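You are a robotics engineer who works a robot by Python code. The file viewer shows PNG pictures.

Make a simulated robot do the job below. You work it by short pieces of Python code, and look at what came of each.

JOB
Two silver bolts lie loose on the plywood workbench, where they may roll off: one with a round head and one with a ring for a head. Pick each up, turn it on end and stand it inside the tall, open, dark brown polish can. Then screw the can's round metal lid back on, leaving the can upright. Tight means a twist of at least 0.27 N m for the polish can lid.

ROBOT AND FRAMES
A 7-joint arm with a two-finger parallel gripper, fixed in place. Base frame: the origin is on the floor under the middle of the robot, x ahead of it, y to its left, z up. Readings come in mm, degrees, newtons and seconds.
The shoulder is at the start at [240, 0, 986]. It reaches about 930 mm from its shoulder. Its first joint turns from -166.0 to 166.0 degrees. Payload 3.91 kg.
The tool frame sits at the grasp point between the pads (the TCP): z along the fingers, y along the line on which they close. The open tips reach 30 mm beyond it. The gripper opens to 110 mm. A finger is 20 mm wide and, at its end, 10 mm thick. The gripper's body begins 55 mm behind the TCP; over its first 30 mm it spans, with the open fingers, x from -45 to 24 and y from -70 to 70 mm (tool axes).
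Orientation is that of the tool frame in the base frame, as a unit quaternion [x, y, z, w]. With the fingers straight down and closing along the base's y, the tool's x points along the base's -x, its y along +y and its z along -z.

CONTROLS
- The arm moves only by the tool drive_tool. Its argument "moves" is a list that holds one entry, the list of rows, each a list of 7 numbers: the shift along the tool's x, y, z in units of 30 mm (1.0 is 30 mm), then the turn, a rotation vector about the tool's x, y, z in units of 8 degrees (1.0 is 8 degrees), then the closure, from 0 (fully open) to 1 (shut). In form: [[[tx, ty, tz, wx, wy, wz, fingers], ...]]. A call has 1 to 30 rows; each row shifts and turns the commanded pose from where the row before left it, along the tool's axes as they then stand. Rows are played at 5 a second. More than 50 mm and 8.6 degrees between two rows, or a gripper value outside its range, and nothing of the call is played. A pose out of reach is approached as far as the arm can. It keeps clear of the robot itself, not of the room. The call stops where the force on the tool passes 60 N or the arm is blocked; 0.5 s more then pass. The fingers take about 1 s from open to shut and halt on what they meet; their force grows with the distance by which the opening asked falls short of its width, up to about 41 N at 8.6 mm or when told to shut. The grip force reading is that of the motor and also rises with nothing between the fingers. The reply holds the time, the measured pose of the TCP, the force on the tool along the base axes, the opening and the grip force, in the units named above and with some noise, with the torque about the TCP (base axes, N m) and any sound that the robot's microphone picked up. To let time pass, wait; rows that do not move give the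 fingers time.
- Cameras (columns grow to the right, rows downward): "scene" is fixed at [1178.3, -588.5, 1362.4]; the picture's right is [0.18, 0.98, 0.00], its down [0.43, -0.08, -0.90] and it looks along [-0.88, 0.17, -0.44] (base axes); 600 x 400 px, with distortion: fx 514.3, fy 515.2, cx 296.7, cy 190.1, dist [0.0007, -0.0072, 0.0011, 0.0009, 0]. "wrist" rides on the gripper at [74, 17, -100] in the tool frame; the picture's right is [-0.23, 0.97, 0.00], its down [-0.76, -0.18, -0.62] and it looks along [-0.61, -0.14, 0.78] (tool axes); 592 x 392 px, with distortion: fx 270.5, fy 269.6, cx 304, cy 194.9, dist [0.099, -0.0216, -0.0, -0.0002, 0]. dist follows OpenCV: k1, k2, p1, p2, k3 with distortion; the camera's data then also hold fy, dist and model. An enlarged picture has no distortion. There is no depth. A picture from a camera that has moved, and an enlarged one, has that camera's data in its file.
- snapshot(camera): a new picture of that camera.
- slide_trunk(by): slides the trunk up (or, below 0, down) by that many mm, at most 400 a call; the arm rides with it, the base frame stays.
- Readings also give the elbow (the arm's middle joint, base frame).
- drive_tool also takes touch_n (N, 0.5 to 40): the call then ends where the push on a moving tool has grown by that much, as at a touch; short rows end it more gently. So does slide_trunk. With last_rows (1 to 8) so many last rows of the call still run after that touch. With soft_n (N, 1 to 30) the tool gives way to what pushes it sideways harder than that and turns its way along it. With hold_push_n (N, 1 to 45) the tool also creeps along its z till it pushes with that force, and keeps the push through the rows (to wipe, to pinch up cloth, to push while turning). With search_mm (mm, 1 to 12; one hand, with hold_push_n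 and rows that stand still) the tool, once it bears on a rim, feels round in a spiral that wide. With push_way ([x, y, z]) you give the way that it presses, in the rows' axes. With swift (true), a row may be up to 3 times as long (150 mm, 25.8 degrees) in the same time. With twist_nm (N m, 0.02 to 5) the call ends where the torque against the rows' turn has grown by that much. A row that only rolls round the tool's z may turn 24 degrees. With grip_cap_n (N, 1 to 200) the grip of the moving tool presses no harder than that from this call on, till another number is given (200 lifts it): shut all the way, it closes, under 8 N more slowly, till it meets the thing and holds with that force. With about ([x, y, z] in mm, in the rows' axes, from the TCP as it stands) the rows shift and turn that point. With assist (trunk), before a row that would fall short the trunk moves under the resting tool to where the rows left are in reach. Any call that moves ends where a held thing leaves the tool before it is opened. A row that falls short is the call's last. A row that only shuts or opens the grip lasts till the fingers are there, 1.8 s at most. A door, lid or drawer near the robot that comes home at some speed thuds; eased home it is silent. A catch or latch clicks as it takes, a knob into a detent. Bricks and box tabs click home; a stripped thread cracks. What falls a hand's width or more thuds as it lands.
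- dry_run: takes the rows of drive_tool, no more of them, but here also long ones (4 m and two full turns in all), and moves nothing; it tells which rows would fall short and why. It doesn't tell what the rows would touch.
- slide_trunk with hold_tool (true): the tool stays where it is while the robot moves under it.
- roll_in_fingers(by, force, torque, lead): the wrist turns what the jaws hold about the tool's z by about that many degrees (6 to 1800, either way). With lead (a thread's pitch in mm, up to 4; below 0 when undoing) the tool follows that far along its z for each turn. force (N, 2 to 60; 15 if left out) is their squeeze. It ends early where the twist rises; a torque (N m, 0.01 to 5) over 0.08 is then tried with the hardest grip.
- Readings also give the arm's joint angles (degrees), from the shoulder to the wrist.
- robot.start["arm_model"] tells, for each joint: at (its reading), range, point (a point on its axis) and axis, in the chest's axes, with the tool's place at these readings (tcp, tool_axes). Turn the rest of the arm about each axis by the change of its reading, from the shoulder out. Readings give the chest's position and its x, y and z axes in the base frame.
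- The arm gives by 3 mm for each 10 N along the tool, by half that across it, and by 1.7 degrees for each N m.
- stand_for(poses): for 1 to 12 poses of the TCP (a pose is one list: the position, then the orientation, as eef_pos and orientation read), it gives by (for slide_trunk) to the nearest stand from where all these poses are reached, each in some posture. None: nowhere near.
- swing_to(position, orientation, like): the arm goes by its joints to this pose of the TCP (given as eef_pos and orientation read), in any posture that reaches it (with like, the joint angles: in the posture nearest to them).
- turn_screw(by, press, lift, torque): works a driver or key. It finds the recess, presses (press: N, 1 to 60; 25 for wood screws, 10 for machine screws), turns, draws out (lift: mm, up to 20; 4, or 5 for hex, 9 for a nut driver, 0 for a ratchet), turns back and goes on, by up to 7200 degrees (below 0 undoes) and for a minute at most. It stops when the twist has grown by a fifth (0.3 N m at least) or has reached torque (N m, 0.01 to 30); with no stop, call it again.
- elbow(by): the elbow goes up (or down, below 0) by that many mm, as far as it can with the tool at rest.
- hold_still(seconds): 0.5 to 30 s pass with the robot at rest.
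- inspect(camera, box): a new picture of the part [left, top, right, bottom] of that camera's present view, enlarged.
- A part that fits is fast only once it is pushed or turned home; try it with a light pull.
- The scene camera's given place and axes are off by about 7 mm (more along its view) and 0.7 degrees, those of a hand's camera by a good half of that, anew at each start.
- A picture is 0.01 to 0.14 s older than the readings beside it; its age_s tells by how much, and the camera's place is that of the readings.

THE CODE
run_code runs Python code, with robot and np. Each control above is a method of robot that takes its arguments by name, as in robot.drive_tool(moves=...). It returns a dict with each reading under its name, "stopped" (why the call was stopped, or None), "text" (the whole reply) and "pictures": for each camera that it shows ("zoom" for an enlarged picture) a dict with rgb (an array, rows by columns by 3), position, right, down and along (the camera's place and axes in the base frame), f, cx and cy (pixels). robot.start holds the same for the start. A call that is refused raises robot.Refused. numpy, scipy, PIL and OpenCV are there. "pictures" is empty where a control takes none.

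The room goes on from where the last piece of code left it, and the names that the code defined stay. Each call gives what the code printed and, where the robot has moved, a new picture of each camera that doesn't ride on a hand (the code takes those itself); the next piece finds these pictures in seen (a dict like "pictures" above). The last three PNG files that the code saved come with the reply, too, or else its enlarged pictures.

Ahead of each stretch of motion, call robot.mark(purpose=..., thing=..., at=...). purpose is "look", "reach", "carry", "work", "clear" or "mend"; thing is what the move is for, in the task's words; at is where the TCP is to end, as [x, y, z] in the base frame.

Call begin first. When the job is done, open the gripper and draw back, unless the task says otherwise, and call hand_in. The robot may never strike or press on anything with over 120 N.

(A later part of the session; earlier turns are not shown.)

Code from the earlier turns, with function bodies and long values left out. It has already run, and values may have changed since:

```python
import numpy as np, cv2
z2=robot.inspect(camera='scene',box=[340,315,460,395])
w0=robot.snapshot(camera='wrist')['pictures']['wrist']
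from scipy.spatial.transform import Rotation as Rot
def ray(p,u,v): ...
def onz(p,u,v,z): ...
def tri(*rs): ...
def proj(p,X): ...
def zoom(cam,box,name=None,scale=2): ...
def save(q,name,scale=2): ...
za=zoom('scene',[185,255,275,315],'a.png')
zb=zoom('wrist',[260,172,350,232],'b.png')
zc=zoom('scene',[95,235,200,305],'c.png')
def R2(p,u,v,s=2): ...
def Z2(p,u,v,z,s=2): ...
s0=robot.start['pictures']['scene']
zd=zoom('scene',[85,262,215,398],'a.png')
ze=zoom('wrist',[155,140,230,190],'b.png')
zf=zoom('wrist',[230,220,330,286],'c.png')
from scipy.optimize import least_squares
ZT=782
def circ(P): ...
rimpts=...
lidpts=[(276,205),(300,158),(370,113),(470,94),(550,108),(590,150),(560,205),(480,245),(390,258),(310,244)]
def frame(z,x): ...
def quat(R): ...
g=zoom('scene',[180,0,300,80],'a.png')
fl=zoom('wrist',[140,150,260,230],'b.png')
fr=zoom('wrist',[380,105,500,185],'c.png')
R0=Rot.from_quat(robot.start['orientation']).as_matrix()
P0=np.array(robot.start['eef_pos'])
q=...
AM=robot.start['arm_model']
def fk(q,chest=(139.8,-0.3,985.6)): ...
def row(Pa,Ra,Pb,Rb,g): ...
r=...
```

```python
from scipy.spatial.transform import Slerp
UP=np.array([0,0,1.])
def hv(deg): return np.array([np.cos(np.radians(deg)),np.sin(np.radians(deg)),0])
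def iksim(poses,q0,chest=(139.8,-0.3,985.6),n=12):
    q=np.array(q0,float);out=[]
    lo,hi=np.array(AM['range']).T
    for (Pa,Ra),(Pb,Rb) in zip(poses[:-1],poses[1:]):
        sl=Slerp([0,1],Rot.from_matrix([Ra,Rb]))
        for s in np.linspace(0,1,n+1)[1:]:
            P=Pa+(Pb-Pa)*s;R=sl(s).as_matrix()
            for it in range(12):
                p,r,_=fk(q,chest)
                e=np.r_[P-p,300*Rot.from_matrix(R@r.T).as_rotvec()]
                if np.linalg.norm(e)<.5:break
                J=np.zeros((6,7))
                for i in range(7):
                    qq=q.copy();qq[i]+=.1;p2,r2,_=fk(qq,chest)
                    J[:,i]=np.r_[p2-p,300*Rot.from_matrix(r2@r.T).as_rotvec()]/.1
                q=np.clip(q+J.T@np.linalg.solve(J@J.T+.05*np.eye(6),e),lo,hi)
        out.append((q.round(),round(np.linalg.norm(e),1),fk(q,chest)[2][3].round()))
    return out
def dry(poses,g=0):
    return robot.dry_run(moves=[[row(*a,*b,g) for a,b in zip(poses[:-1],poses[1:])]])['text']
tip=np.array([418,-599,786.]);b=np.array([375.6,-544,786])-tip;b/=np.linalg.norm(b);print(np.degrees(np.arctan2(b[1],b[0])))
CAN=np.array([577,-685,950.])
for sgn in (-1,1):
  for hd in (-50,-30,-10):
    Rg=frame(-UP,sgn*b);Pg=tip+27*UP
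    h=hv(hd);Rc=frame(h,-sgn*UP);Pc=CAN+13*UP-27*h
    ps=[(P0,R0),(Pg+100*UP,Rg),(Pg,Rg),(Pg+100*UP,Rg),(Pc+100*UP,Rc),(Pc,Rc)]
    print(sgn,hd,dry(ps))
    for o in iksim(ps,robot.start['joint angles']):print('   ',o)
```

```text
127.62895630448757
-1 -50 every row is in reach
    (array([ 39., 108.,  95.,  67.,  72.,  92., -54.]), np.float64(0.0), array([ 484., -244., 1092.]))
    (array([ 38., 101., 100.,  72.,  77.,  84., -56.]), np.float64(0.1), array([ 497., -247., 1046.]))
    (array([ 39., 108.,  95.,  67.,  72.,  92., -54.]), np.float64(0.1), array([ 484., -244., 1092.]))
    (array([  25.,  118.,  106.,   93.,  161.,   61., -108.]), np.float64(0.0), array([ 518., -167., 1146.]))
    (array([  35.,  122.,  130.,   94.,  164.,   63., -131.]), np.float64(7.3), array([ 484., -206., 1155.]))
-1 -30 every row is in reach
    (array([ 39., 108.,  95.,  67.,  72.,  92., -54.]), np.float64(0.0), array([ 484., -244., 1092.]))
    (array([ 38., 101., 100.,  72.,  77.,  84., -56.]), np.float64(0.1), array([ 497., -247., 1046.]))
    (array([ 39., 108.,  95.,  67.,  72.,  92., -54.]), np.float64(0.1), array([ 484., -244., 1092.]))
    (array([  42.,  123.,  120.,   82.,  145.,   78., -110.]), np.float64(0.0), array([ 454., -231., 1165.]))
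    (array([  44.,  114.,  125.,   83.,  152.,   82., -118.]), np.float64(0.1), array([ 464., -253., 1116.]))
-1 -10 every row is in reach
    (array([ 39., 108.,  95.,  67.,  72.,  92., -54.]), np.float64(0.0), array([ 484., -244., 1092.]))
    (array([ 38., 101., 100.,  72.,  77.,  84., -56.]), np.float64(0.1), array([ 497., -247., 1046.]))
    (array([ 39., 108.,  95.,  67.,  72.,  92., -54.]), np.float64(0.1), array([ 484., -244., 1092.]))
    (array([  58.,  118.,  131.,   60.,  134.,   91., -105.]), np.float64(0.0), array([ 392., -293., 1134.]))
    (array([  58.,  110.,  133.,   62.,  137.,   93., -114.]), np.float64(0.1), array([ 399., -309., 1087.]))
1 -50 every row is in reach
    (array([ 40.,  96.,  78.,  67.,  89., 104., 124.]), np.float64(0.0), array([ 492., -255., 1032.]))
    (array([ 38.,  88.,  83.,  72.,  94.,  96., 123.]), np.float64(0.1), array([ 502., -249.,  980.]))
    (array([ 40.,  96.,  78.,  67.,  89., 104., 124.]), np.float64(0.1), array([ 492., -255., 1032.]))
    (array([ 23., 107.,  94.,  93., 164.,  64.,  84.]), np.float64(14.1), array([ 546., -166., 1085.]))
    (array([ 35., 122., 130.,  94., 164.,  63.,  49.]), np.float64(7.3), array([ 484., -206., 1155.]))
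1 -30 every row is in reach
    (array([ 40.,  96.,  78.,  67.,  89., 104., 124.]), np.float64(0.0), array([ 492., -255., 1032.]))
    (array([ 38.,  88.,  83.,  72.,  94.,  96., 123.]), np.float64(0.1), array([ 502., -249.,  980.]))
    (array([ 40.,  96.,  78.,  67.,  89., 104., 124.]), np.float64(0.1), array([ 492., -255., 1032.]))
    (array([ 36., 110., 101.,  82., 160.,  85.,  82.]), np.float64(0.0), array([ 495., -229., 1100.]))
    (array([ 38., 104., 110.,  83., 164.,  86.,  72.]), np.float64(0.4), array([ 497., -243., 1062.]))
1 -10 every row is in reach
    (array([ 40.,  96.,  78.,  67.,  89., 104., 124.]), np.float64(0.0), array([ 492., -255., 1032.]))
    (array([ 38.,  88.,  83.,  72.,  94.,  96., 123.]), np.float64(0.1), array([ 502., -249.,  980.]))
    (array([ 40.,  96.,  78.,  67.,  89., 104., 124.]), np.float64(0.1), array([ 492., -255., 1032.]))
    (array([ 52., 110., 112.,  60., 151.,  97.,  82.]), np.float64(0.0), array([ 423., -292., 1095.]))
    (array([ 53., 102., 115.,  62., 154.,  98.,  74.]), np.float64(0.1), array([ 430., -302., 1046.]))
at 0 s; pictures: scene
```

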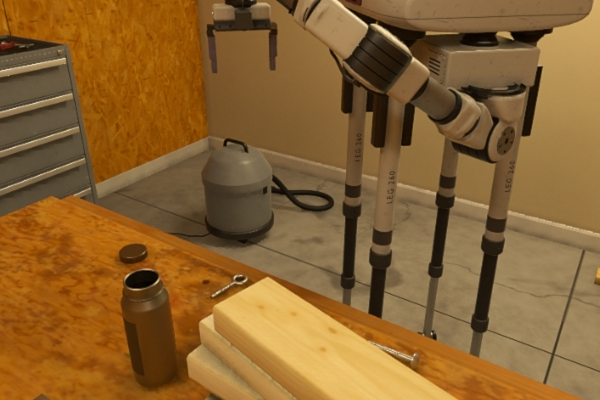

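```python
from scipy.interpolate import PchipInterpolator
from scipy.spatial.transform import RotationSpline
S={'P':P0.copy(),'R':R0.copy(),'g':0.0,'last':robot.start}
def meas(r): return np.array(r['eef_pos'],float),Rot.from_quat(r['orientation']).as_matrix()
def gw(w): return 1-w/110.
def mkpath(way,g=None,vmax=42,wmax=8.2,ease=(True,True),start=None,gspan=(0,1),blend=0.4):
    ps=[start or (S['P'],S['R'])]+[(np.array(p,float),r) for p,r in way]
    seg=[max(np.linalg.norm(b[0]-a[0])/vmax,np.degrees(Rot.from_matrix(a[1].T@b[1]).magnitude())/wmax,1e-3) for a,b in zip(ps[:-1],ps[1:])]
    T=np.r_[0,np.cumsum(seg)]
    Q=np.array([quat(r) for p,r in ps])
    for i in range(1,len(Q)):
        if Q[i]@Q[i-1]<0:Q[i]*=-1
    sl=Slerp(T,Rot.from_quat(Q));PP=np.array([p for p,r in ps])
    lin=lambda t:(np.array([np.interp(t,T,PP[:,k]) for k in range(3)]),sl(min(max(t,0),T[-1])))
    def mix(a,b,s): return a[0]+(b[0]-a[0])*s, a[1]*Rot.from_rotvec((a[1].inv()*b[1]).as_rotvec()*s)
    def at(t):
        for i in range(1,len(T)-1):
            d=blend*min(seg[i-1],seg[i])
            if abs(t-T[i])<d:
                s=(t-T[i]+d)/(2*d);A,B,C=lin(T[i]-d),lin(T[i]),lin(T[i]+d)
                return mix(mix(A,B,s),mix(B,C,s),s)
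        return lin(t)
    n=1
    while True:
        w=np.ones(n)
        for k,e in enumerate((.35,.7)):
            if k<n:
                if ease[0]:w[k]=min(w[k],e)
                if ease[1]:w[-1-k]=min(w[-1-k],e)
        if w.sum()>=T[-1]:break
        n+=1
    ts=np.r_[0,np.cumsum(w)]/w.sum()*T[-1]
    poses=[(p,r.as_matrix()) for p,r in map(at,ts)]
    g1=S['g'] if g is None else g
    gs=S['g']+(g1-S['g'])*np.clip((np.arange(1,n+1)/n-gspan[0])/(gspan[1]-gspan[0]),0,1)
    return [row(*a,*b,gg) for a,b,gg in zip(poses[:-1],poses[1:],gs)],poses
def show(r): print(r['text'].replace('\n',' | ').split('| chest axes')[0], '| STOP:',r['stopped'], r['text'].split(']]')[-1])
def go(way,g=None,pk={},quiet=False,**kw):
    rows,poses=mkpath(way,g,**pk)
    assert len(rows)<=30,len(rows)
    d=robot.dry_run(moves=[rows])['text']
    assert 'every row' in d,d
    r=robot.drive_tool(moves=[rows],**kw)
    S['last']=r;S['g']=rows[-1][6]
    if r['stopped']: S['P'],S['R']=meas(r)
    else: S['P'],S['R']=poses[-1]
    p,R=meas(r)
    if not quiet: show(r)
    print(len(rows),'rows; err',p-poses[-1][0],np.degrees(Rot.from_matrix(R@poses[-1][1].T).as_rotvec()))
    return r
def wshot(name=None,scale=2.5):
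    r=robot.snapshot(camera='wrist');q=r['pictures']['wrist']
    if name: save(q,name,scale)
    return q
robot.mark(purpose='reach',thing='bolt with a ring for a head',at=[418,-599,813])
r=go([([285,-550,1095],frame(-UP,hv(180+55)))],g=gw(80))
w1=wshot('a.png');T1=meas(r)
```

```text
t: 2.3 | eef_pos: [285.6, -547.3, 1096.6] | orientation: [-0.461, 0.887, 0.002, 0.0] | force: [-0.4, -0.4, 0.1] | wrist_torque: [0.01, 0.01, -0.02] | grip_width: 80.2 | grasp_force: 0.1 | joint angles: [45.8, 118.4, 77.9, 68.5, 66.1, 110.3, 3.4] | elbow: [434.0, -249.6, 1163.1] | joints allow a turn about the tool's z of: [170.0, -170.0] | trunk travel left (down, up): [-501.0, 182.0] | chest position: [139.8, -0.3, 985.5]  | STOP: None 
9 rows; err [0.6 2.7 1.6] [ 0.2   0.11 -0.08]
at 2 s; pictures: scene, a.png
```

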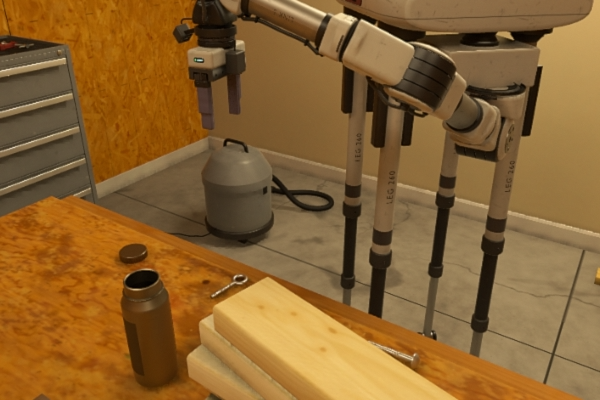

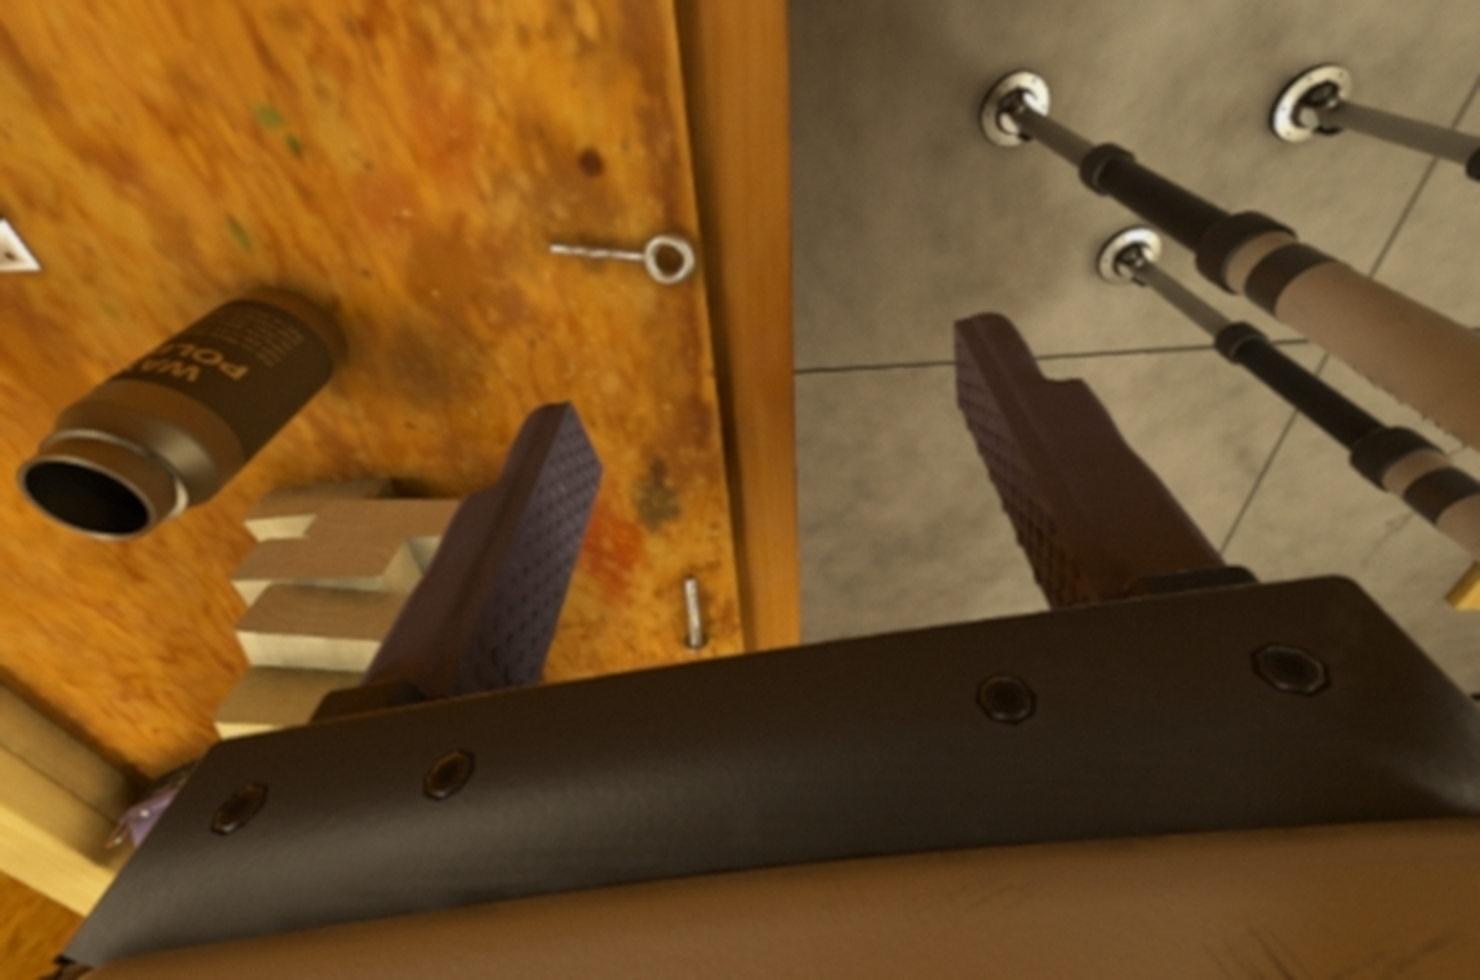

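```python
print(w1['position'], T1[0]+T1[1]@R0.T@(w0['position']-P0))
w1a=zoom('wrist',[0,105,165,225],'a.png')
w1b=zoom('wrist',[55,185,235,305],'b.png')
w1c=zoom('wrist',[232,212,322,272],'c.png')
w1d=zoom('wrist',[190,45,310,125])
sA=robot.snapshot(camera='scene'); print(sA['text'])
```

```text
[ 229.1 -598.3 1196.3] [ 229.04 -596.27 1196.03]
taken
at 2 s; pictures: a.png, b.png, c.png
```

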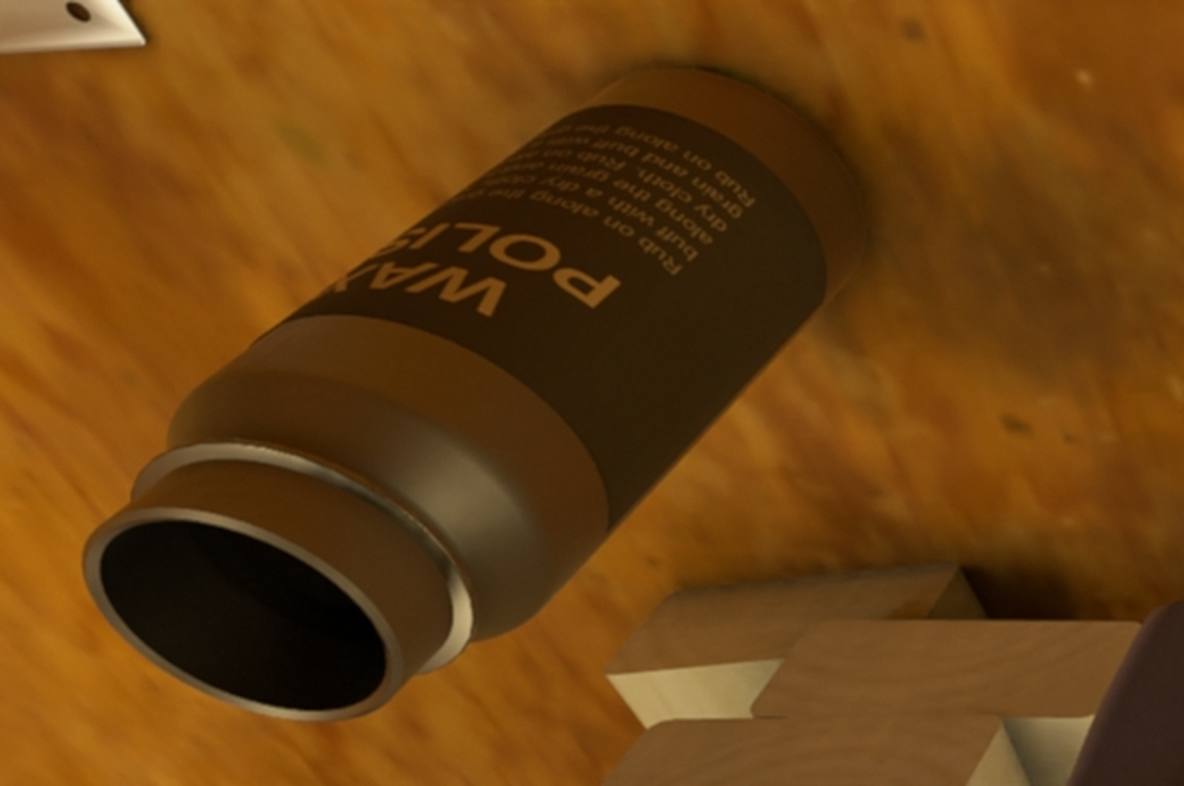

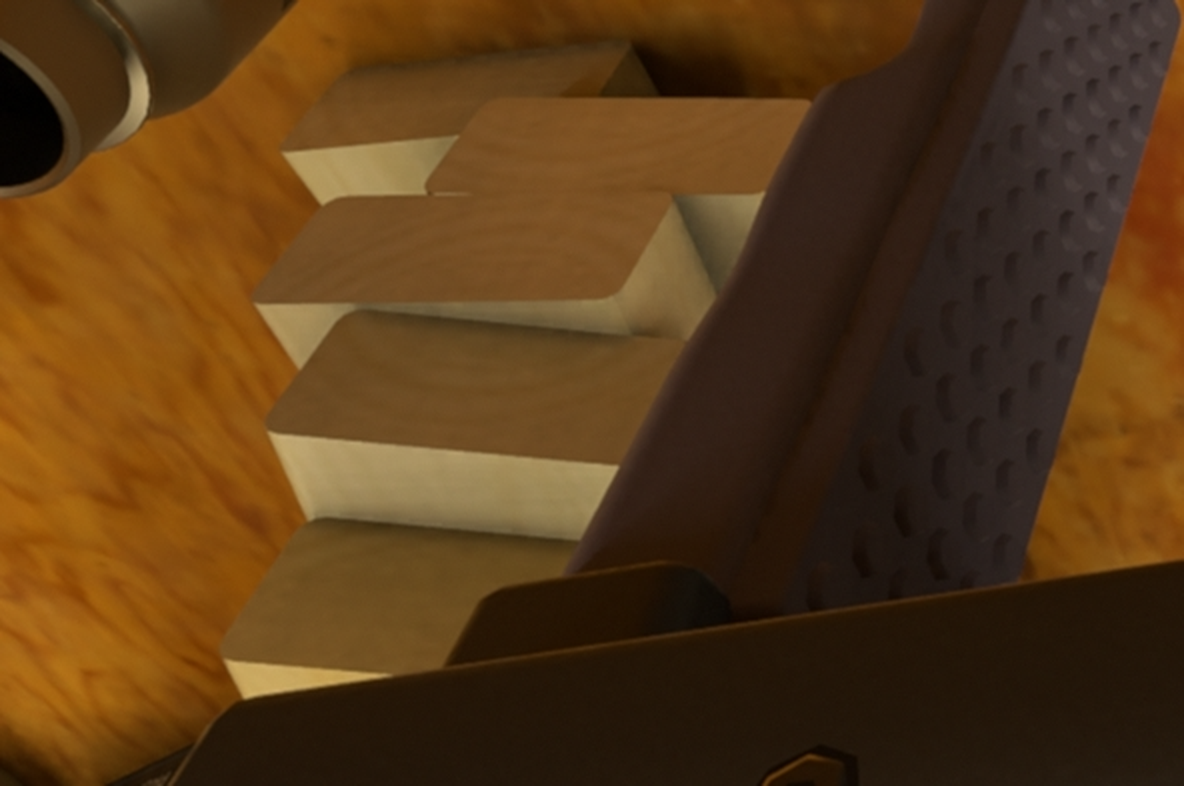

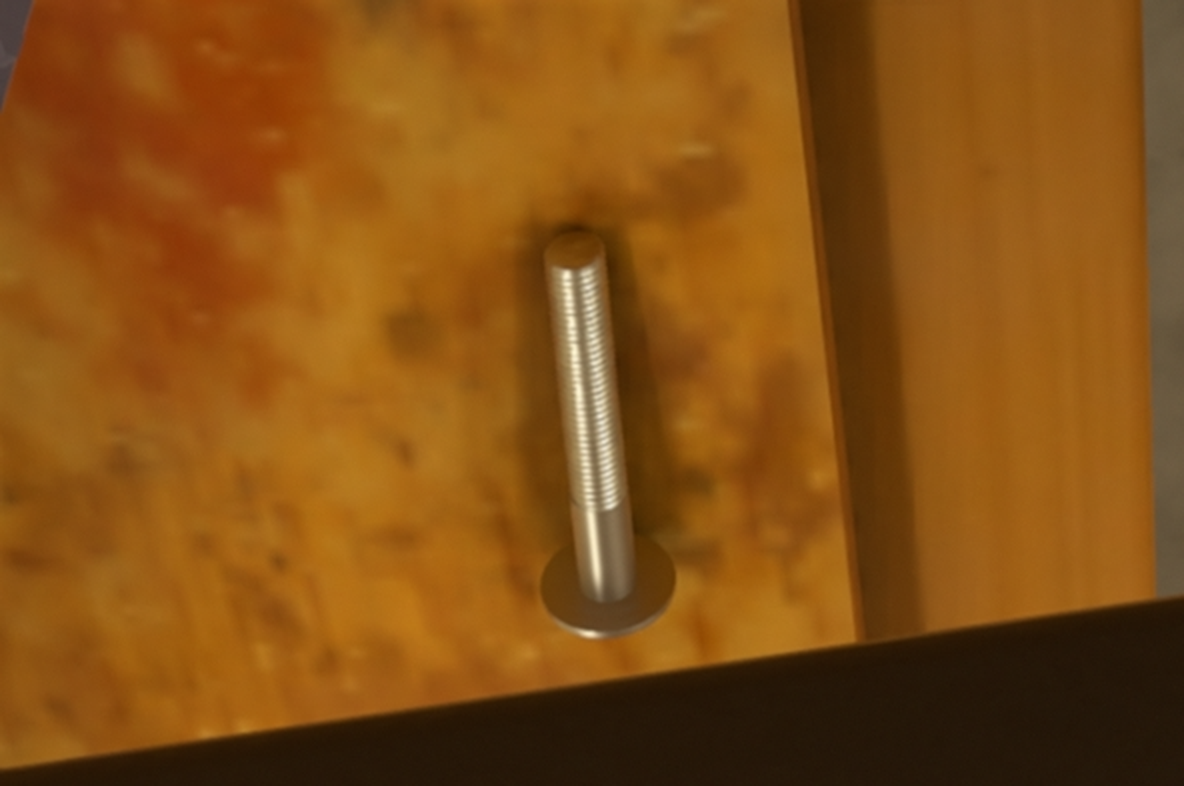

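```python
def axes(p): 
    A=np.c_[p['right'],p['down'],p['along']];u,_,vt=np.linalg.svd(A);return u@vt
CAL={'scene':np.zeros(6),'wrist':np.zeros(6)}
def camof(p): return 'scene' if p['position'][0]>1100 else 'wrist'
def cor(p,cal=None):
    c=(cal or CAL)[camof(p)];A=axes(p);q=dict(p)
    q['position']=np.array(p['position'])+A@c[:3];A=A@Rot.from_rotvec(np.radians(c[3:])).as_matrix()
    q['right'],q['down'],q['along']=A.T;return q
def ortho(p,box,z,res=.5):
    xs=np.arange(box[0],box[1],res);ys=np.arange(box[2],box[3],res);X,Y=np.meshgrid(xs,ys)
    W=np.c_[X.ravel(),Y.ravel(),np.full(X.size,z)]
    uv=proj(p,W).astype(np.float32)
    D=W-p['position'];ok=(D@p['along'])/np.linalg.norm(D,axis=1)>.55;uv[~ok]=-10
    return cv2.remap(p['rgb'],uv[:,0].reshape(X.shape),uv[:,1].reshape(X.shape),cv2.INTER_CUBIC)
def match(pa,pb,box,z,res=.5,hw=30,sr=30,step=30,th=.8):
    ca,cb=cor(pa),cor(pb);A=ortho(ca,box,z,res);B=ortho(cb,box,z,res)
    def pre(I):
        g=np.log(I[...,:2].astype(np.float32).mean(2)+10);return cv2.GaussianBlur(g,(0,0),2)-cv2.GaussianBlur(g,(0,0),14)
    a,b_=pre(A),pre(B);out=[]
    va=cv2.erode((A.max(2)>0).astype(np.uint8),np.ones((21,21)));vb=cv2.erode((B.max(2)>0).astype(np.uint8),np.ones((21,21)))
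    for i in range(hw+sr,a.shape[0]-hw-sr,step):
        for j in range(hw+sr,a.shape[1]-hw-sr,step):
            if not va[i-hw:i+hw+1,j-hw:j+hw+1].all():continue
            t=a[i-hw:i+hw+1,j-hw:j+hw+1]
            if t.std()>.09:continue
            m=cv2.matchTemplate(b_[i-hw-sr:i+hw+sr+1,j-hw-sr:j+hw+sr+1],t,cv2.TM_CCOEFF_NORMED)
            _,mx,_,(x,y)=cv2.minMaxLoc(m)
            if mx<th or min(x,y)<1 or max(x,y)>2*sr-1:continue
            if not vb[i+y-sr-hw:i+y-sr+hw,j+x-sr-hw:j+x-sr+hw].all():continue
            dx=x-sr+.5*(m[y,x-1]-m[y,x+1])/(m[y,x-1]+m[y,x+1]-2*mx);dy=y-sr+.5*(m[y-1,x]-m[y+1,x])/(m[y-1,x]+m[y+1,x]-2*mx)
            Xa=[box[0]+j*res,box[2]+i*res,z];Xb=[Xa[0]+dx*res,Xa[1]+dy*res,z]
            out.append((*proj(ca,Xa)[0],*proj(cb,Xb)[0],dx*res,dy*res))
    return np.array(out)
sg=zoom('scene',[0,200,200,333]);sh=zoom('scene',[0,280,180,400]);si=zoom('scene',[130,230,270,323])
zq=z2['pictures']['zoom']
M=[]
box=(100,760,-960,-240)
for na,nb in [('za','zb'),('za','w1d'),('zb','w1d'),('zd','zf'),('zd','w1a'),('zf','w1a'),('zc','ze'),('zc','fl'),('sg','w0'),('sg','w1'),('w0','w1'),('sh','w1'),('zq','w1c'),('si','w1d'),('zf','w1'),('zf','w1d')]:
    m=match(globals()[na],globals()[nb],box,ZT,sr=40)
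    if len(m)>2:
        med=np.median(m[:,4:],0);m=m[np.linalg.norm(m[:,4:]-med,axis=1)<6]
        print(na,nb,len(m),med,m[:,4:].std(0));M.append((globals()[na],globals()[nb],m))
    else: print(na,nb,m)
```

```text
za zb 8 [1.93 8.02] [0.42 0.56]
za w1d 3 [0.98 9.15] [0.54 0.16]
zb w1d 7 [-1.1   1.11] [0.32 0.33]
zd zf 3 [-3.82  5.97] [0.93 0.6 ]
zd w1a []
zf w1a 11 [-0.37  0.48] [0.67 1.09]
zc ze 3 [ 0.7  11.29] [0.33 0.17]
zc fl 12 [ 0.89 10.31] [0.31 0.74]
sg w0 133 [-2.45 11.94] [1.45 1.23]
sg w1 4 [-0.65  9.05] [0.22 0.37]
w0 w1 238 [0.65 0.56] [0.78 0.52]
sh w1 23 [-4.1   6.43] [0.32 0.65]
zq w1c [[223.13  81.03 424.4  100.11  -4.46  -4.53]
 [342.38 131.61 482.88 181.9  -17.82   6.34]]
si w1d 5 [0.18 9.06] [0.73 0.31]
zf w1 84 [-0.71 -0.04] [0.53 0.47]
zf w1d []
at 2 s; pictures: 044_zoom.png, 045_zoom.png, 046_zoom.png
```

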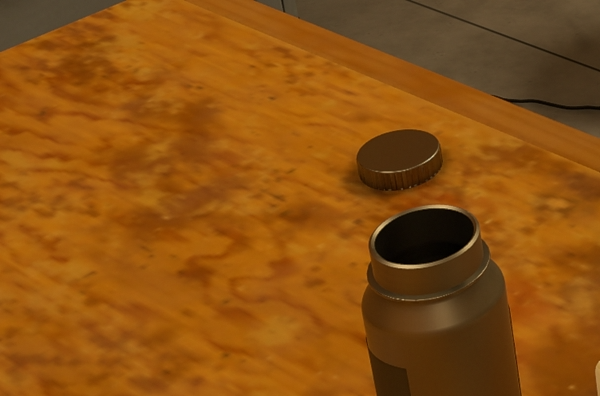

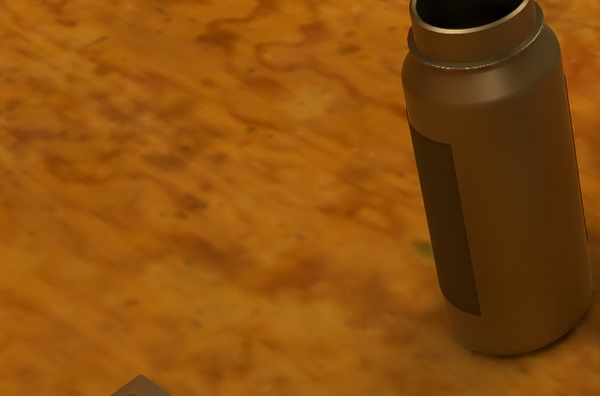

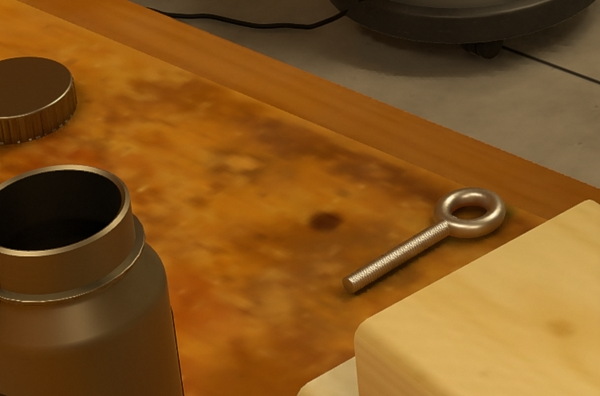

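```python
def nrm(p,uv):
    uv=np.atleast_2d(np.array(uv,float));f=p['f'];fy=p.get('fy',f)
    if 'dist' in p:
        K=np.array([[f,0,p['cx']],[0,fy,p['cy']],[0,0,1.]])
        xy=cv2.undistortPointsIter(uv[:,None,:].copy(),K,np.array(p['dist'],float),None,None,(3,100,1e-9))[:,0]
    else: xy=np.c_[(uv[:,0]-p['cx'])/f,(uv[:,1]-p['cy'])/fy]
    return np.c_[xy,np.ones(len(xy))]
def plane(q,n,z):
    D=n@np.c_[q['right'],q['down'],q['along']].T;return q['position']+D*((z-q['position'][2])/D[:,2])[:,None]
def px(u,v,s=2): return ((u+.5)/s-.5,(v+.5)/s-.5)
KN=[(fl,P0+R0@[-10,-55.1,30],px(748,414),.35),(fl,P0+R0@[10,-55.1,30],px(606,150),.35),(fr,P0+R0@[-10,55.1,30],px(339,490),.35),(fr,P0+R0@[10,55.1,30],px(344,160),.35),
    (g,P0+R0@[-10,-55.1,30],px(378,725),.6),(g,P0+R0@[-10,55.1,30],px(905,699),.6)]
def calib(zobs=None):
    global ZT
    MM=[(a,b,nrm(a,m[:,:2]),nrm(b,m[:,2:4])) for a,b,m in M]
    def res(x,v=False):
        cal={'scene':x[:6],'wrist':x[6:12]};out=[]
        for a,b,na,nb in MM:
            d=(plane(cor(a,cal),na,x[12])-plane(cor(b,cal),nb,x[12]))[:,:2]
            if v:print(len(d),d.mean(0),d.std(0))
            out+=list((d/.5*min(1,np.sqrt(6/len(d)))).ravel())
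        for p,X,uv,s in KN:
            q=cor(p,cal);d=(proj(q,X)[0]-uv)*np.linalg.norm(X-q['position'])/q['f'];out+=list(d/s)
            if v:print('kn',d)
        out+=list(x[:12]/np.array([5,5,8,.5,.5,.5,2.5,2.5,3.5,.3,.3,.3]))
        if zobs: out.append((x[12]-zobs)/.4)
        return np.array(out)
    r=least_squares(res,np.r_[CAL['scene'],CAL['wrist'],ZT],loss='soft_l1',f_scale=2)
    res(r.x,True);CAL['scene'],CAL['wrist'],ZT=r.x[:6],r.x[6:12],r.x[12]
    print(CAL,ZT,np.sqrt(np.diag(np.linalg.inv(r.jac.T@r.jac))))
calib()
def C2(p,u,v,s=2): return R2(cor(p),u,v,s)
def CZ(p,u,v,z,s=2): return Z2(cor(p),u,v,z,s)
print('ring',tri(C2(za,728,328),C2(zb,646,314)))
print('tip',tri(C2(za,352,553),C2(zb,386,556)))
print('b2 thread end',tri(C2(w1c,600,497),ray(cor(zq),296,200)),'head',tri(C2(w1c,608,582),ray(cor(zq),368,227)),'tip',CZ(w1c,575,249,ZT+5.5))
print('head dia',np.linalg.norm(CZ(w1c,541,588,ZT+13)-CZ(w1c,677,578,ZT+13)),'shaft',np.linalg.norm(CZ(w1c,544,252,ZT+5)-CZ(w1c,606,248,ZT+5)))
rim1=[(82,565),(95,528),(140,507),(200,507),(270,530),(340,571),(390,625),(402,670),(380,707),(320,720),(240,706),(160,666),(100,607)]
for z in (945,948,951,954): print(z,circ([CZ(zc,u,v,z) for u,v in rimpts]),circ([CZ(w1a,u,v,z) for u,v in rim1]))
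print('inner',circ([CZ(zc,u,v,950) for u,v in [(343,530),(400,448),(500,403),(590,393),(680,412),(722,465),(680,545),(590,592),(490,609),(390,592)]]))
print('base',circ([CZ(zd,u,v,ZT) for u,v in [(520,697),(560,724),(620,733),(680,719),(730,688)]]+[CZ(zf,u,v,ZT) for u,v in [(375,460),(420,428),(490,413),(560,424),(610,451),(636,480)]]))
print('top corner',tri(C2(w1b,222,657),C2(zd,968,262)))
print('top board',[CZ(s0,u,v,ZT+190,2.5) for u,v in [(535,765),(668,692),(1140,998)]])
print('b1',CZ(w1b,345,70,ZT),CZ(w1b,630,40,ZT),CZ(w1b,660,95,ZT),'b2',CZ(w1b,490,98,ZT+38),CZ(w1b,812,100,ZT+38),'b3',CZ(w1b,252,302,ZT+114),CZ(w1b,615,298,ZT+114),'b4',CZ(w1b,266,430,ZT+152))
```

```text
8 [-0.05  0.25] [0.32 0.45]
3 [-0.01 -0.05] [0.32 0.31]
7 [ 0.11 -0.45] [0.36 0.35]
3 [-0.48 -0.12] [0.79 0.41]
11 [ 0.31 -0.21] [0.76 1.08]
3 [-0.35 -0.34] [0.21 0.11]
12 [-0.2   0.02] [0.41 0.42]
133 [0.33 0.05] [0.55 0.41]
4 [ 0.04 -0.03] [0.2  0.14]
238 [-0.99  0.01] [0.78 0.43]
23 [0.14 0.07] [0.1 0.3]
5 [ 0.02 -0.15] [0.27 0.28]
84 [0.39 0.59] [0.5  0.47]
kn [0.36 0.17]
kn [-0.08 -0.42]
kn [-0.15  0.19]
kn [-0.14 -0.43]
kn [ 0.38 -0.46]
kn [-0.75 -0.34]
{'scene': array([-6.01,  3.21,  4.89, -0.07,  0.82,  0.53]), 'wrist': array([-2.83, -3.79,  0.6 , -0.19,  0.14,  0.01])} 779.4617557766176 [1.69 1.   1.92 0.06 0.09 0.05 0.23 0.22 0.37 0.03 0.04 0.08 0.72]
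ring (array([ 375.64, -541.36,  783.19]), [0.19268005826579307, 0.19268005826585188])
tip (array([ 417.45, -596.58,  784.06]), [0.3835840294958184, 0.38358402949605985])
b2 thread end (array([ 625.87, -323.81,  790.44]), [0.9876746328371042, 0.987674632837113]) head (array([ 642.27, -308.17,  791.46]), [0.16075626739579285, 0.1607562673959473]) tip [ 585.45 -360.71  784.96]
head dia 24.248252802233132 shaft 10.300093325733275
945 (array([ 572.24, -685.52,   24.56]), np.float64(0.4696227013074896)) (array([ 578.77, -685.93,   24.47]), np.float64(0.45221005806146053))
948 (array([ 576.62, -684.86,   24.38]), np.float64(0.466206199543457)) (array([ 574.54, -684.92,   24.18]), np.float64(0.44674986264162087))
951 (array([ 581.  , -684.19,   24.2 ]), np.float64(0.4627896978216981)) (array([ 570.32, -683.9 ,   23.88]), np.float64(0.4412896672759068))
954 (array([ 585.38, -683.52,   24.02]), np.float64(0.45937319604026783)) (array([ 566.1 , -682.89,   23.59]), np.float64(0.4358294718640714))
inner (array([ 579.25, -684.48,   21.49]), np.float64(0.14560595100655505))
base (array([ 576.42, -685.46,   29.66]), np.float64(1.2091998779827513))
top corner (array([ 680.53, -593.92,  968.55]), [0.5438893865982337, 0.5438893865981531])
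top board [array([ 679.6 , -593.46,  969.46]), array([ 634.71, -523.38,  969.46]), array([ 862.84, -378.96,  969.46])]
b1 [ 719.45 -652.65  779.46] [ 653.31 -594.97  779.46] [ 667.44 -579.67  779.46] b2 [ 658.58 -615.51  817.46] [ 601.66 -550.31  817.46] b3 [ 671.83 -630.83  893.46] [ 613.73 -567.23  893.46] b4 [ 656.34 -611.91  931.46]
at 2 s; pictures: none, as the robot has not moved
```

```python
tip=np.array([417.45,-596.58,783.5]);ring=np.array([375.64,-541.36,783.5]);b=(ring-tip)/np.linalg.norm(ring-tip)
Rg=frame(-UP,-b);Pg=tip+1.5*b;Pg[2]=ZT+30.7
r=go([(Pg+[-5,2,120],frame(-UP,hv(300))),(Pg+28*UP,Rg)],g=gw(34))
w2=wshot('a.png')
w2a=zoom('wrist',[235,90,415,210],'b.png')
print(proj(cor(w2),[tip,ring]))
```

```text
t: 5.4 | eef_pos: [417.4, -596.8, 839.6] | orientation: [0.896, -0.444, 0.0, -0.001] | force: [-0.9, 0.3, -0.1] | wrist_torque: [0.01, 0.03, -0.01] | grip_width: 34.3 | grasp_force: 0.0 | joint angles: [37.8, 102.3, 98.0, 71.7, 75.7, 86.6, -55.3] | elbow: [494.8, -239.4, 1057.9] | joints allow a turn about the tool's z of: [220.0, -120.0] | trunk travel left (down, up): [-501.0, 182.0] | chest position: [139.8, -0.3, 985.6]  | STOP: None 
13 rows; err [ 0.86 -1.42  1.44] [ 0.1  -0.05  0.15]
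[[307.63 137.03]
 [326.91 216.65]]
at 5 s; pictures: scene, a.png, b.png
```

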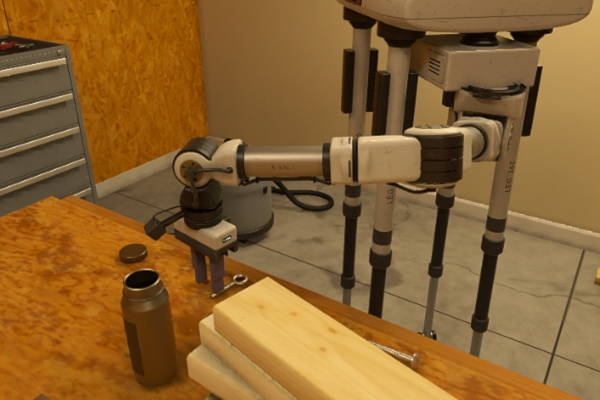

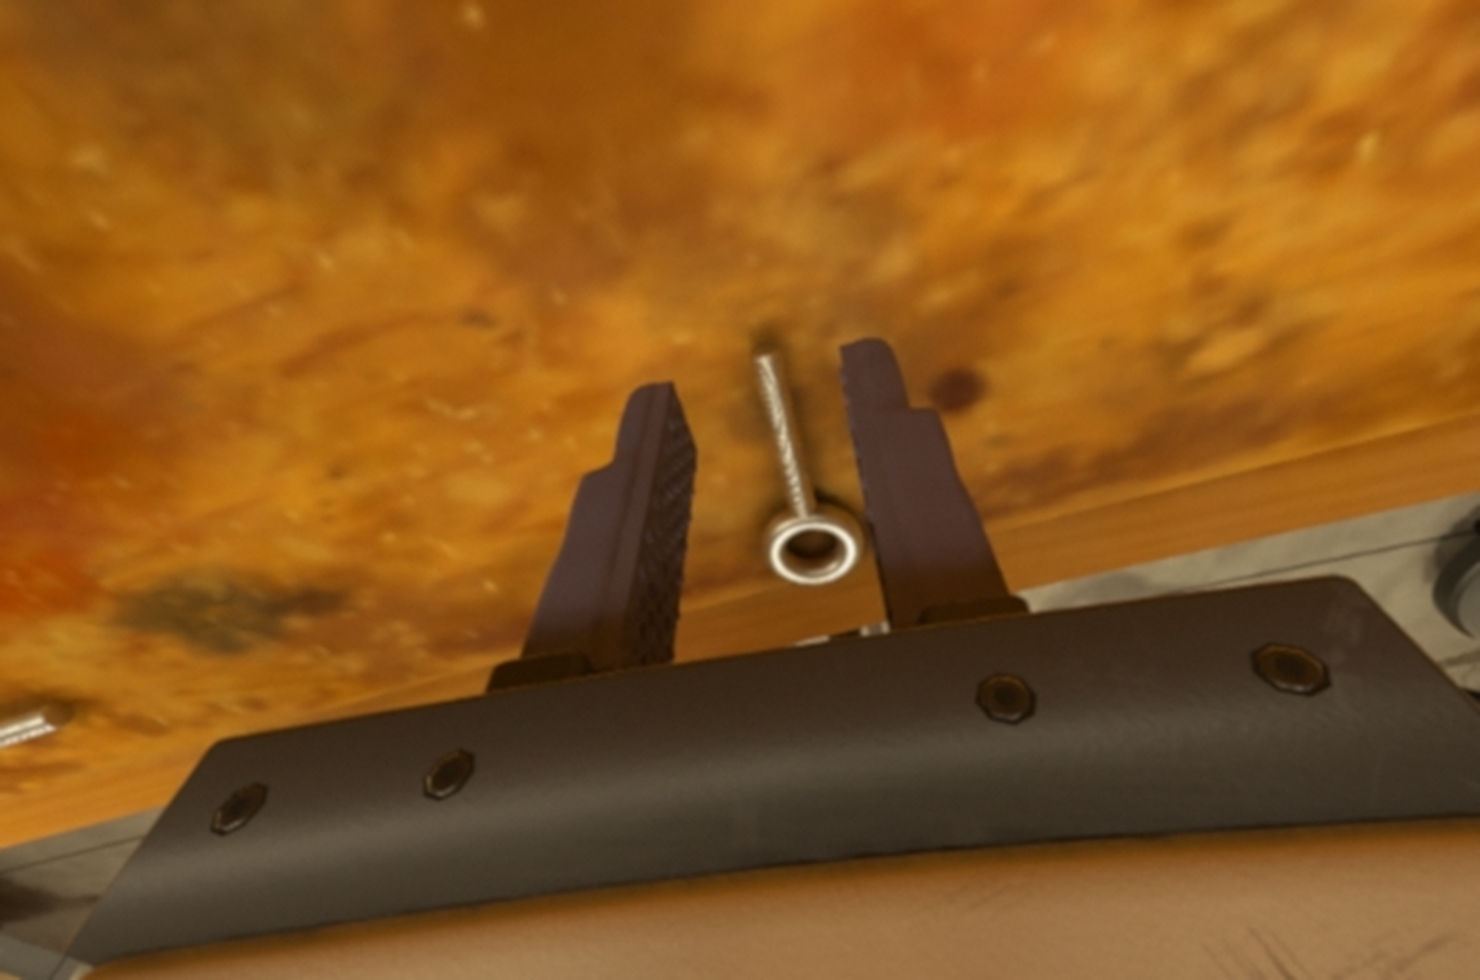

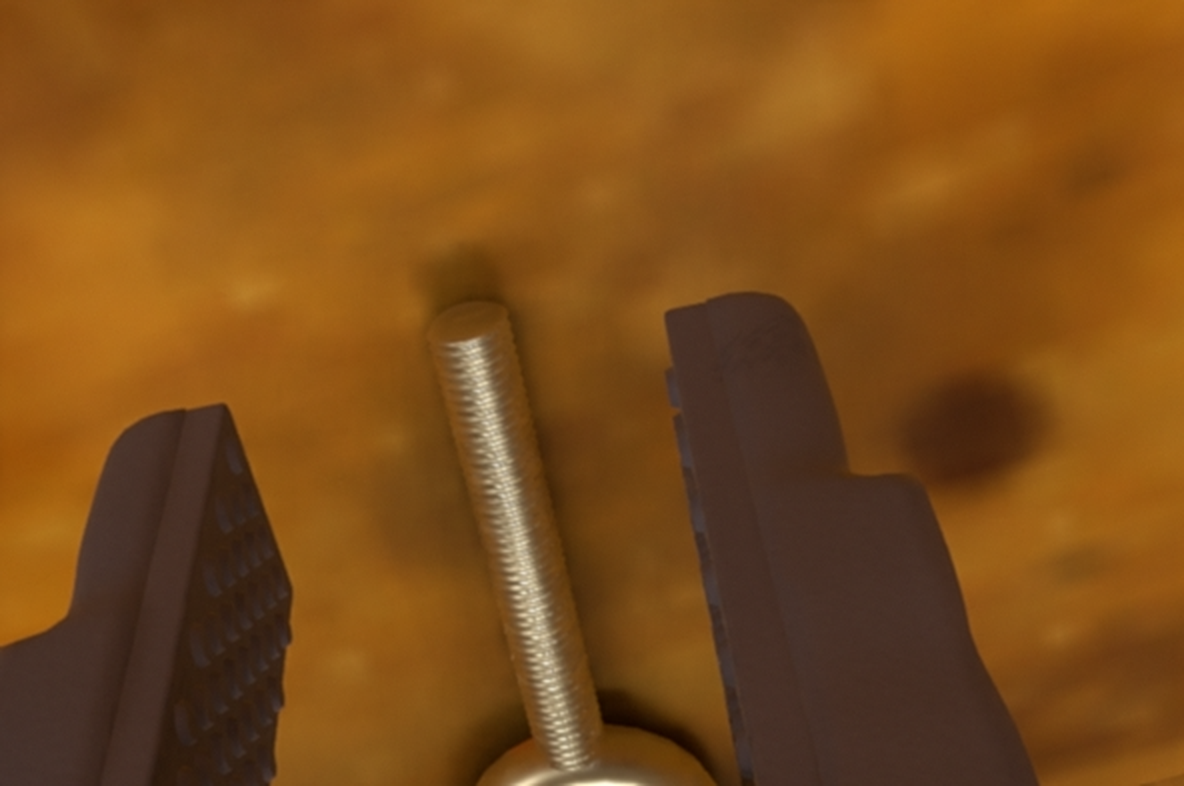

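```python
CP=R0.T@(w0['position']-P0);CR=R0.T@axes(w0)
def tcp_of(q):
    R=axes(q)@CR.T;return q['position']-R@CP,R
print(CP,tcp_of(w2)[0],tcp_of(w2a)[0],S['P'])
def addm(pairs,box,sr=20):
    for na,nb in pairs:
        m=match(globals()[na],globals()[nb],box,ZT,sr=sr)
        if len(m)>2:
            med=np.median(m[:,4:],0);m=m[np.linalg.norm(m[:,4:]-med,axis=1)<3]
            print(na,nb,len(m),med,m[:,4:].std(0));M.append((globals()[na],globals()[nb],m))
addm([('w2','w1'),('w2','zf'),('w2a','zb'),('w2a','w1d'),('w2','si')],(250,660,-800,-400))
Pt,Rt=tcp_of(w2a)
KN+=[(w2a,Pt+Rt@[10,-17.15,30],px(226,403),.35),(w2a,Pt+Rt@[10,17.15,30],px(664,311),.35)]
calib()
tip=CZ(w2a,468,323,ZT+4);ring=CZ(w2,814,544,ZT+4,2.5);print(tip,ring,CZ(w2a,566,740,ZT+4))
print(tri(C2(w2a,468,323),C2(za,352,553),C2(zb,386,556)), np.linalg.norm(CZ(w2a,427,335,ZT+4)-CZ(w2a,510,313,ZT+4)))
```

```text
[ 72.4  18.5 -99.5] [ 418.47 -595.47  839.65] [ 418.47 -595.47  839.65] [ 416.54 -595.38  838.16]
w2 w1 63 [-0.93 -2.54] [0.38 0.35]
w2 zf 19 [-0.68 -2.  ] [0.25 0.3 ]
w2 si 40 [-1.5  -1.79] [0.22 0.4 ]
8 [0.11 0.21] [0.33 0.46]
3 [0.29 0.22] [0.32 0.32]
7 [ 0.28 -0.18] [0.36 0.36]
3 [-0.73 -0.24] [0.78 0.41]
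11 [0.47 0.04] [0.75 1.08]
3 [-0.24 -0.4 ] [0.2  0.12]
12 [-0.1  -0.05] [0.42 0.42]
133 [0.39 0.09] [0.58 0.39]
4 [0.32 0.13] [0.2  0.14]
238 [-0.84  0.24] [0.86 0.43]
23 [0.23 0.08] [0.1 0.3]
5 [0.31 0.1 ] [0.26 0.29]
84 [0.59 0.81] [0.54 0.48]
63 [0.05 0.91] [0.72 0.41]
19 [-0.65  0.33] [0.24 0.29]
40 [0.99 0.33] [0.47 0.45]
kn [-0.79  0.05]
kn [-1.25 -0.71]
kn [-0.26  0.4 ]
kn [-0.15 -0.4 ]
kn [ 0.2  -0.93]
kn [-0.74 -0.7 ]
kn [-0.19 -0.88]
kn [-1.1  -0.47]
{'scene': array([-1.69,  1.97,  6.18, -0.14,  0.61,  0.42]), 'wrist': array([-2.36, -4.01,  1.87, -0.22,  0.22, -0.24])} 779.7540371665737 [1.05 0.96 0.9  0.05 0.06 0.03 0.22 0.2  0.32 0.02 0.03 0.04 0.33]
[ 417.28 -594.45  783.75] [ 376.08 -541.05  783.75] [ 385.92 -552.33  783.75]
(array([ 417.68, -594.97,  784.42]), [0.2966230424545067, 0.41008470360257326, 0.431221474056332]) 8.082215767129638
at 5 s; pictures: none, as the robot has not moved
```

```python
tip=np.array([417.5,-595.2,783.7])
Pg=tip+2*b;Pg[2]=ZT+29.2
r=go([(Pg+[-.8,.4,0],Rg)],g=gw(24),pk=dict(vmax=5,ease=(False,True)),touch_n=2.5)
w3=zoom('wrist',[235,110,415,230],'a.png');print(tcp_of(w3)[0])
s3=zoom('scene',[175,250,265,310],'b.png')
```

```text
t: 7.0 | eef_pos: [416.7, -593.0, 809.2] | orientation: [0.896, -0.444, 0.0, -0.001] | force: [0.9, -1.6, 1.1] | wrist_torque: [-0.04, -0.07, -0.01] | grip_width: 25.2 | grasp_force: 0.1 | joint angles: [37.4, 100.3, 99.5, 73.2, 77.3, 84.2, -56.3] | elbow: [500.4, -243.0, 1046.5] | joints allow a turn about the tool's z of: [230.0, -120.0] | trunk travel left (down, up): [-501.0, 182.0] | chest position: [139.8, -0.2, 985.6]  | STOP: None 
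7 rows; err [1.21 0.21 0.25] [ 0.1  -0.05  0.15]
[ 417.6  -592.85  811.13]
at 7 s; pictures: scene, a.png, b.png
```

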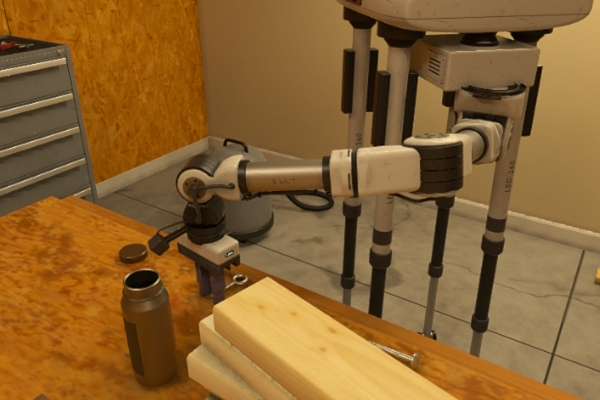

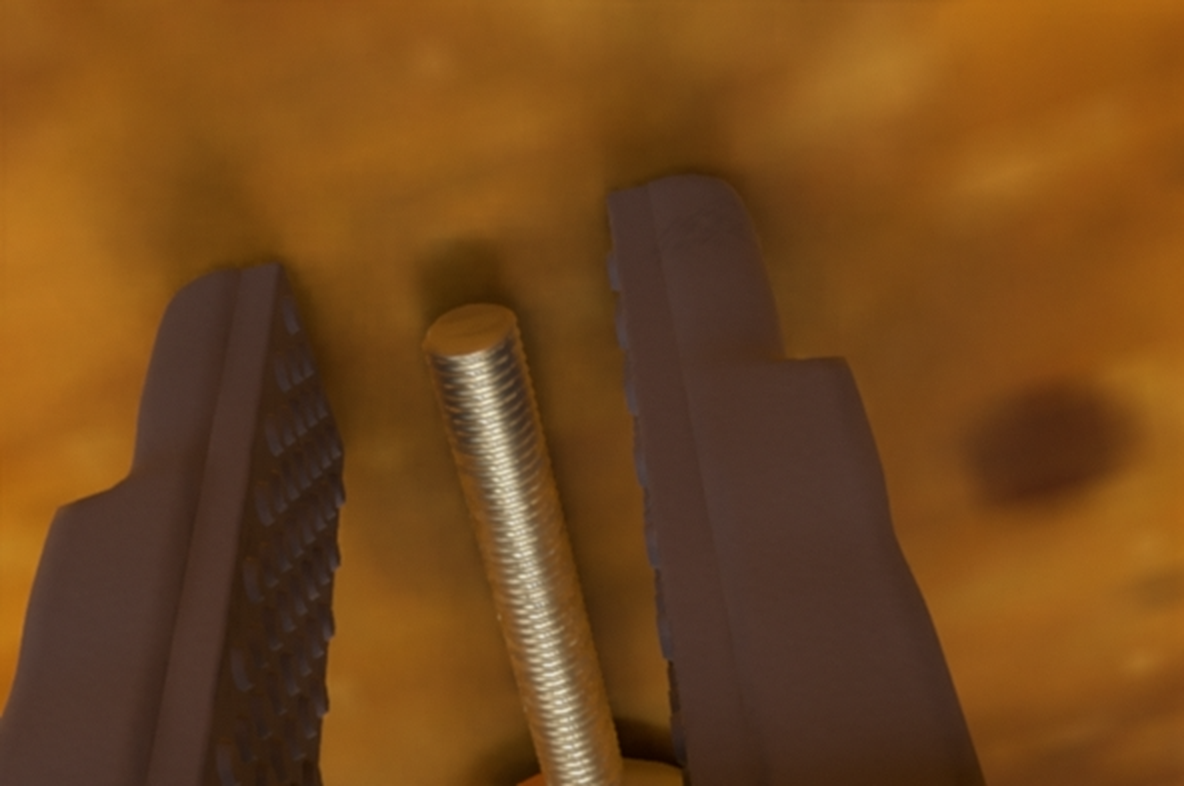

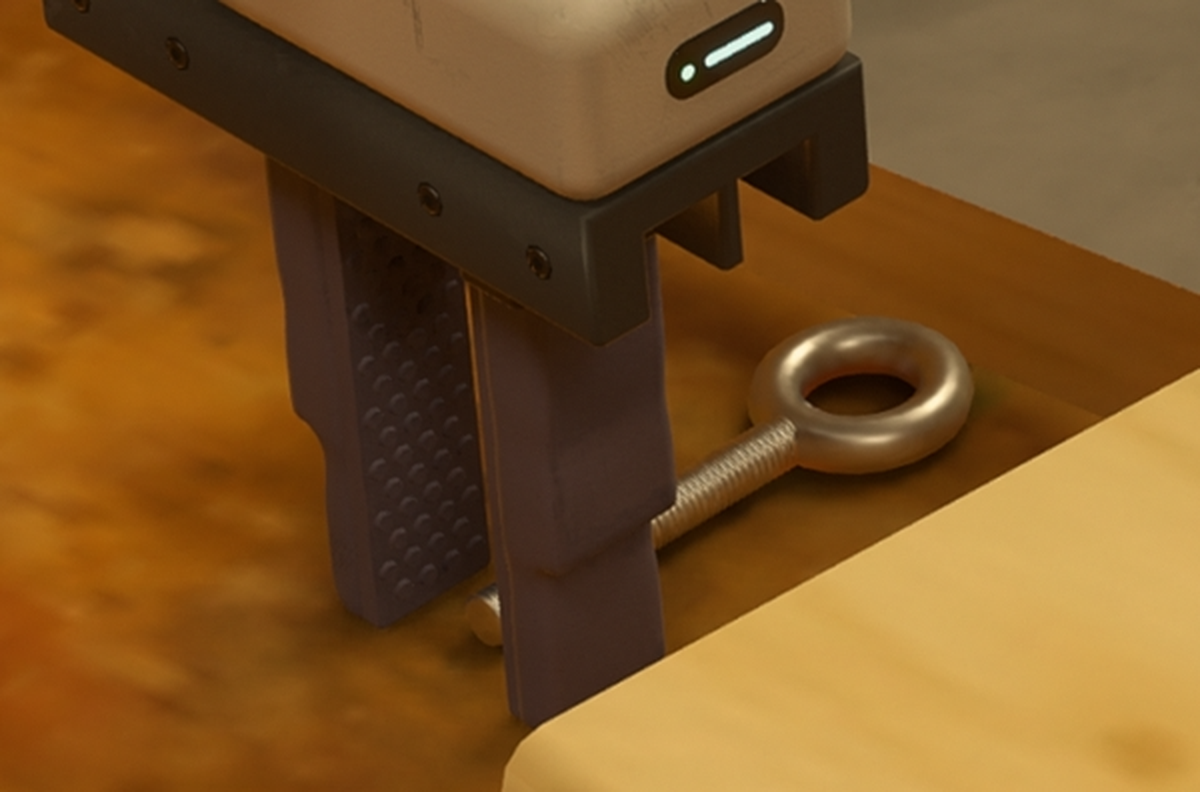

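```python
CP=np.array([74,17,-100.])
# wrist camera in the tool frame, fitted on fingertip corners only
def toolcam(q,c):
    t=dict(q);t['position']=CP+CR@c[:3];A=CR@Rot.from_rotvec(np.radians(c[3:])).as_matrix();t['right'],t['down'],t['along']=A.T;return t
FT=[(fl,[-10,-55.1,30],px(748,414)),(fl,[10,-55.1,30],px(606,150)),(fr,[-10,55.1,30],px(339,490)),(fr,[10,55.1,30],px(344,160)),(w2a,[10,-17.1,30],px(226,403)),(w2a,[10,17.1,30],px(664,311)),(w3,[10,-12.6,30],px(280,262)),(w3,[10,12.6,30],px(607,193))]
f=lambda c:np.r_[np.concatenate([(proj(toolcam(q,c),X)[0]-uv)*150/q['f']/.25 for q,X,uv in FT]),(c[3:]-[-.2,.18,-.1])/.1]
rr=least_squares(f,CAL['wrist']);print(rr.x,rr.fun);WC=rr.x
# tool pose seen by the scene camera
cs=cor(s3)
f=lambda d:np.r_[(proj(cs,[S['P']+d+Rg@[10,12.6,30],S['P']+d+Rg@[10,-12.6,30]])-[px(380,629),px(509,713)]).ravel(),d*.3]
d=least_squares(f,np.zeros(3));print(d.x,d.fun)
o,dd=C2(s3,484,622);o=Rg.T@(o-S['P']-d.x);dd=Rg.T@dd
print(tri((o,dd),R2(toolcam(w3,WC),470,331)))
```

```text
[-1.12 -3.67  2.35 -0.23  0.19 -0.05] [ 0.53  1.95 -1.18 -0.4   0.48  2.37  0.7  -0.29  2.29 -1.69 -2.73 -0.25
  2.85 -1.5  -2.8   0.07 -0.26  0.06  0.54]
[1.44 0.58 1.38] [ 1.93  1.35 -1.92 -1.32  0.43  0.17  0.41]
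(array([ 2.22,  0.51, 26.59]), [0.10866989484204458, 0.10866989484205027])
at 7 s; pictures: none, as the robot has not moved
```

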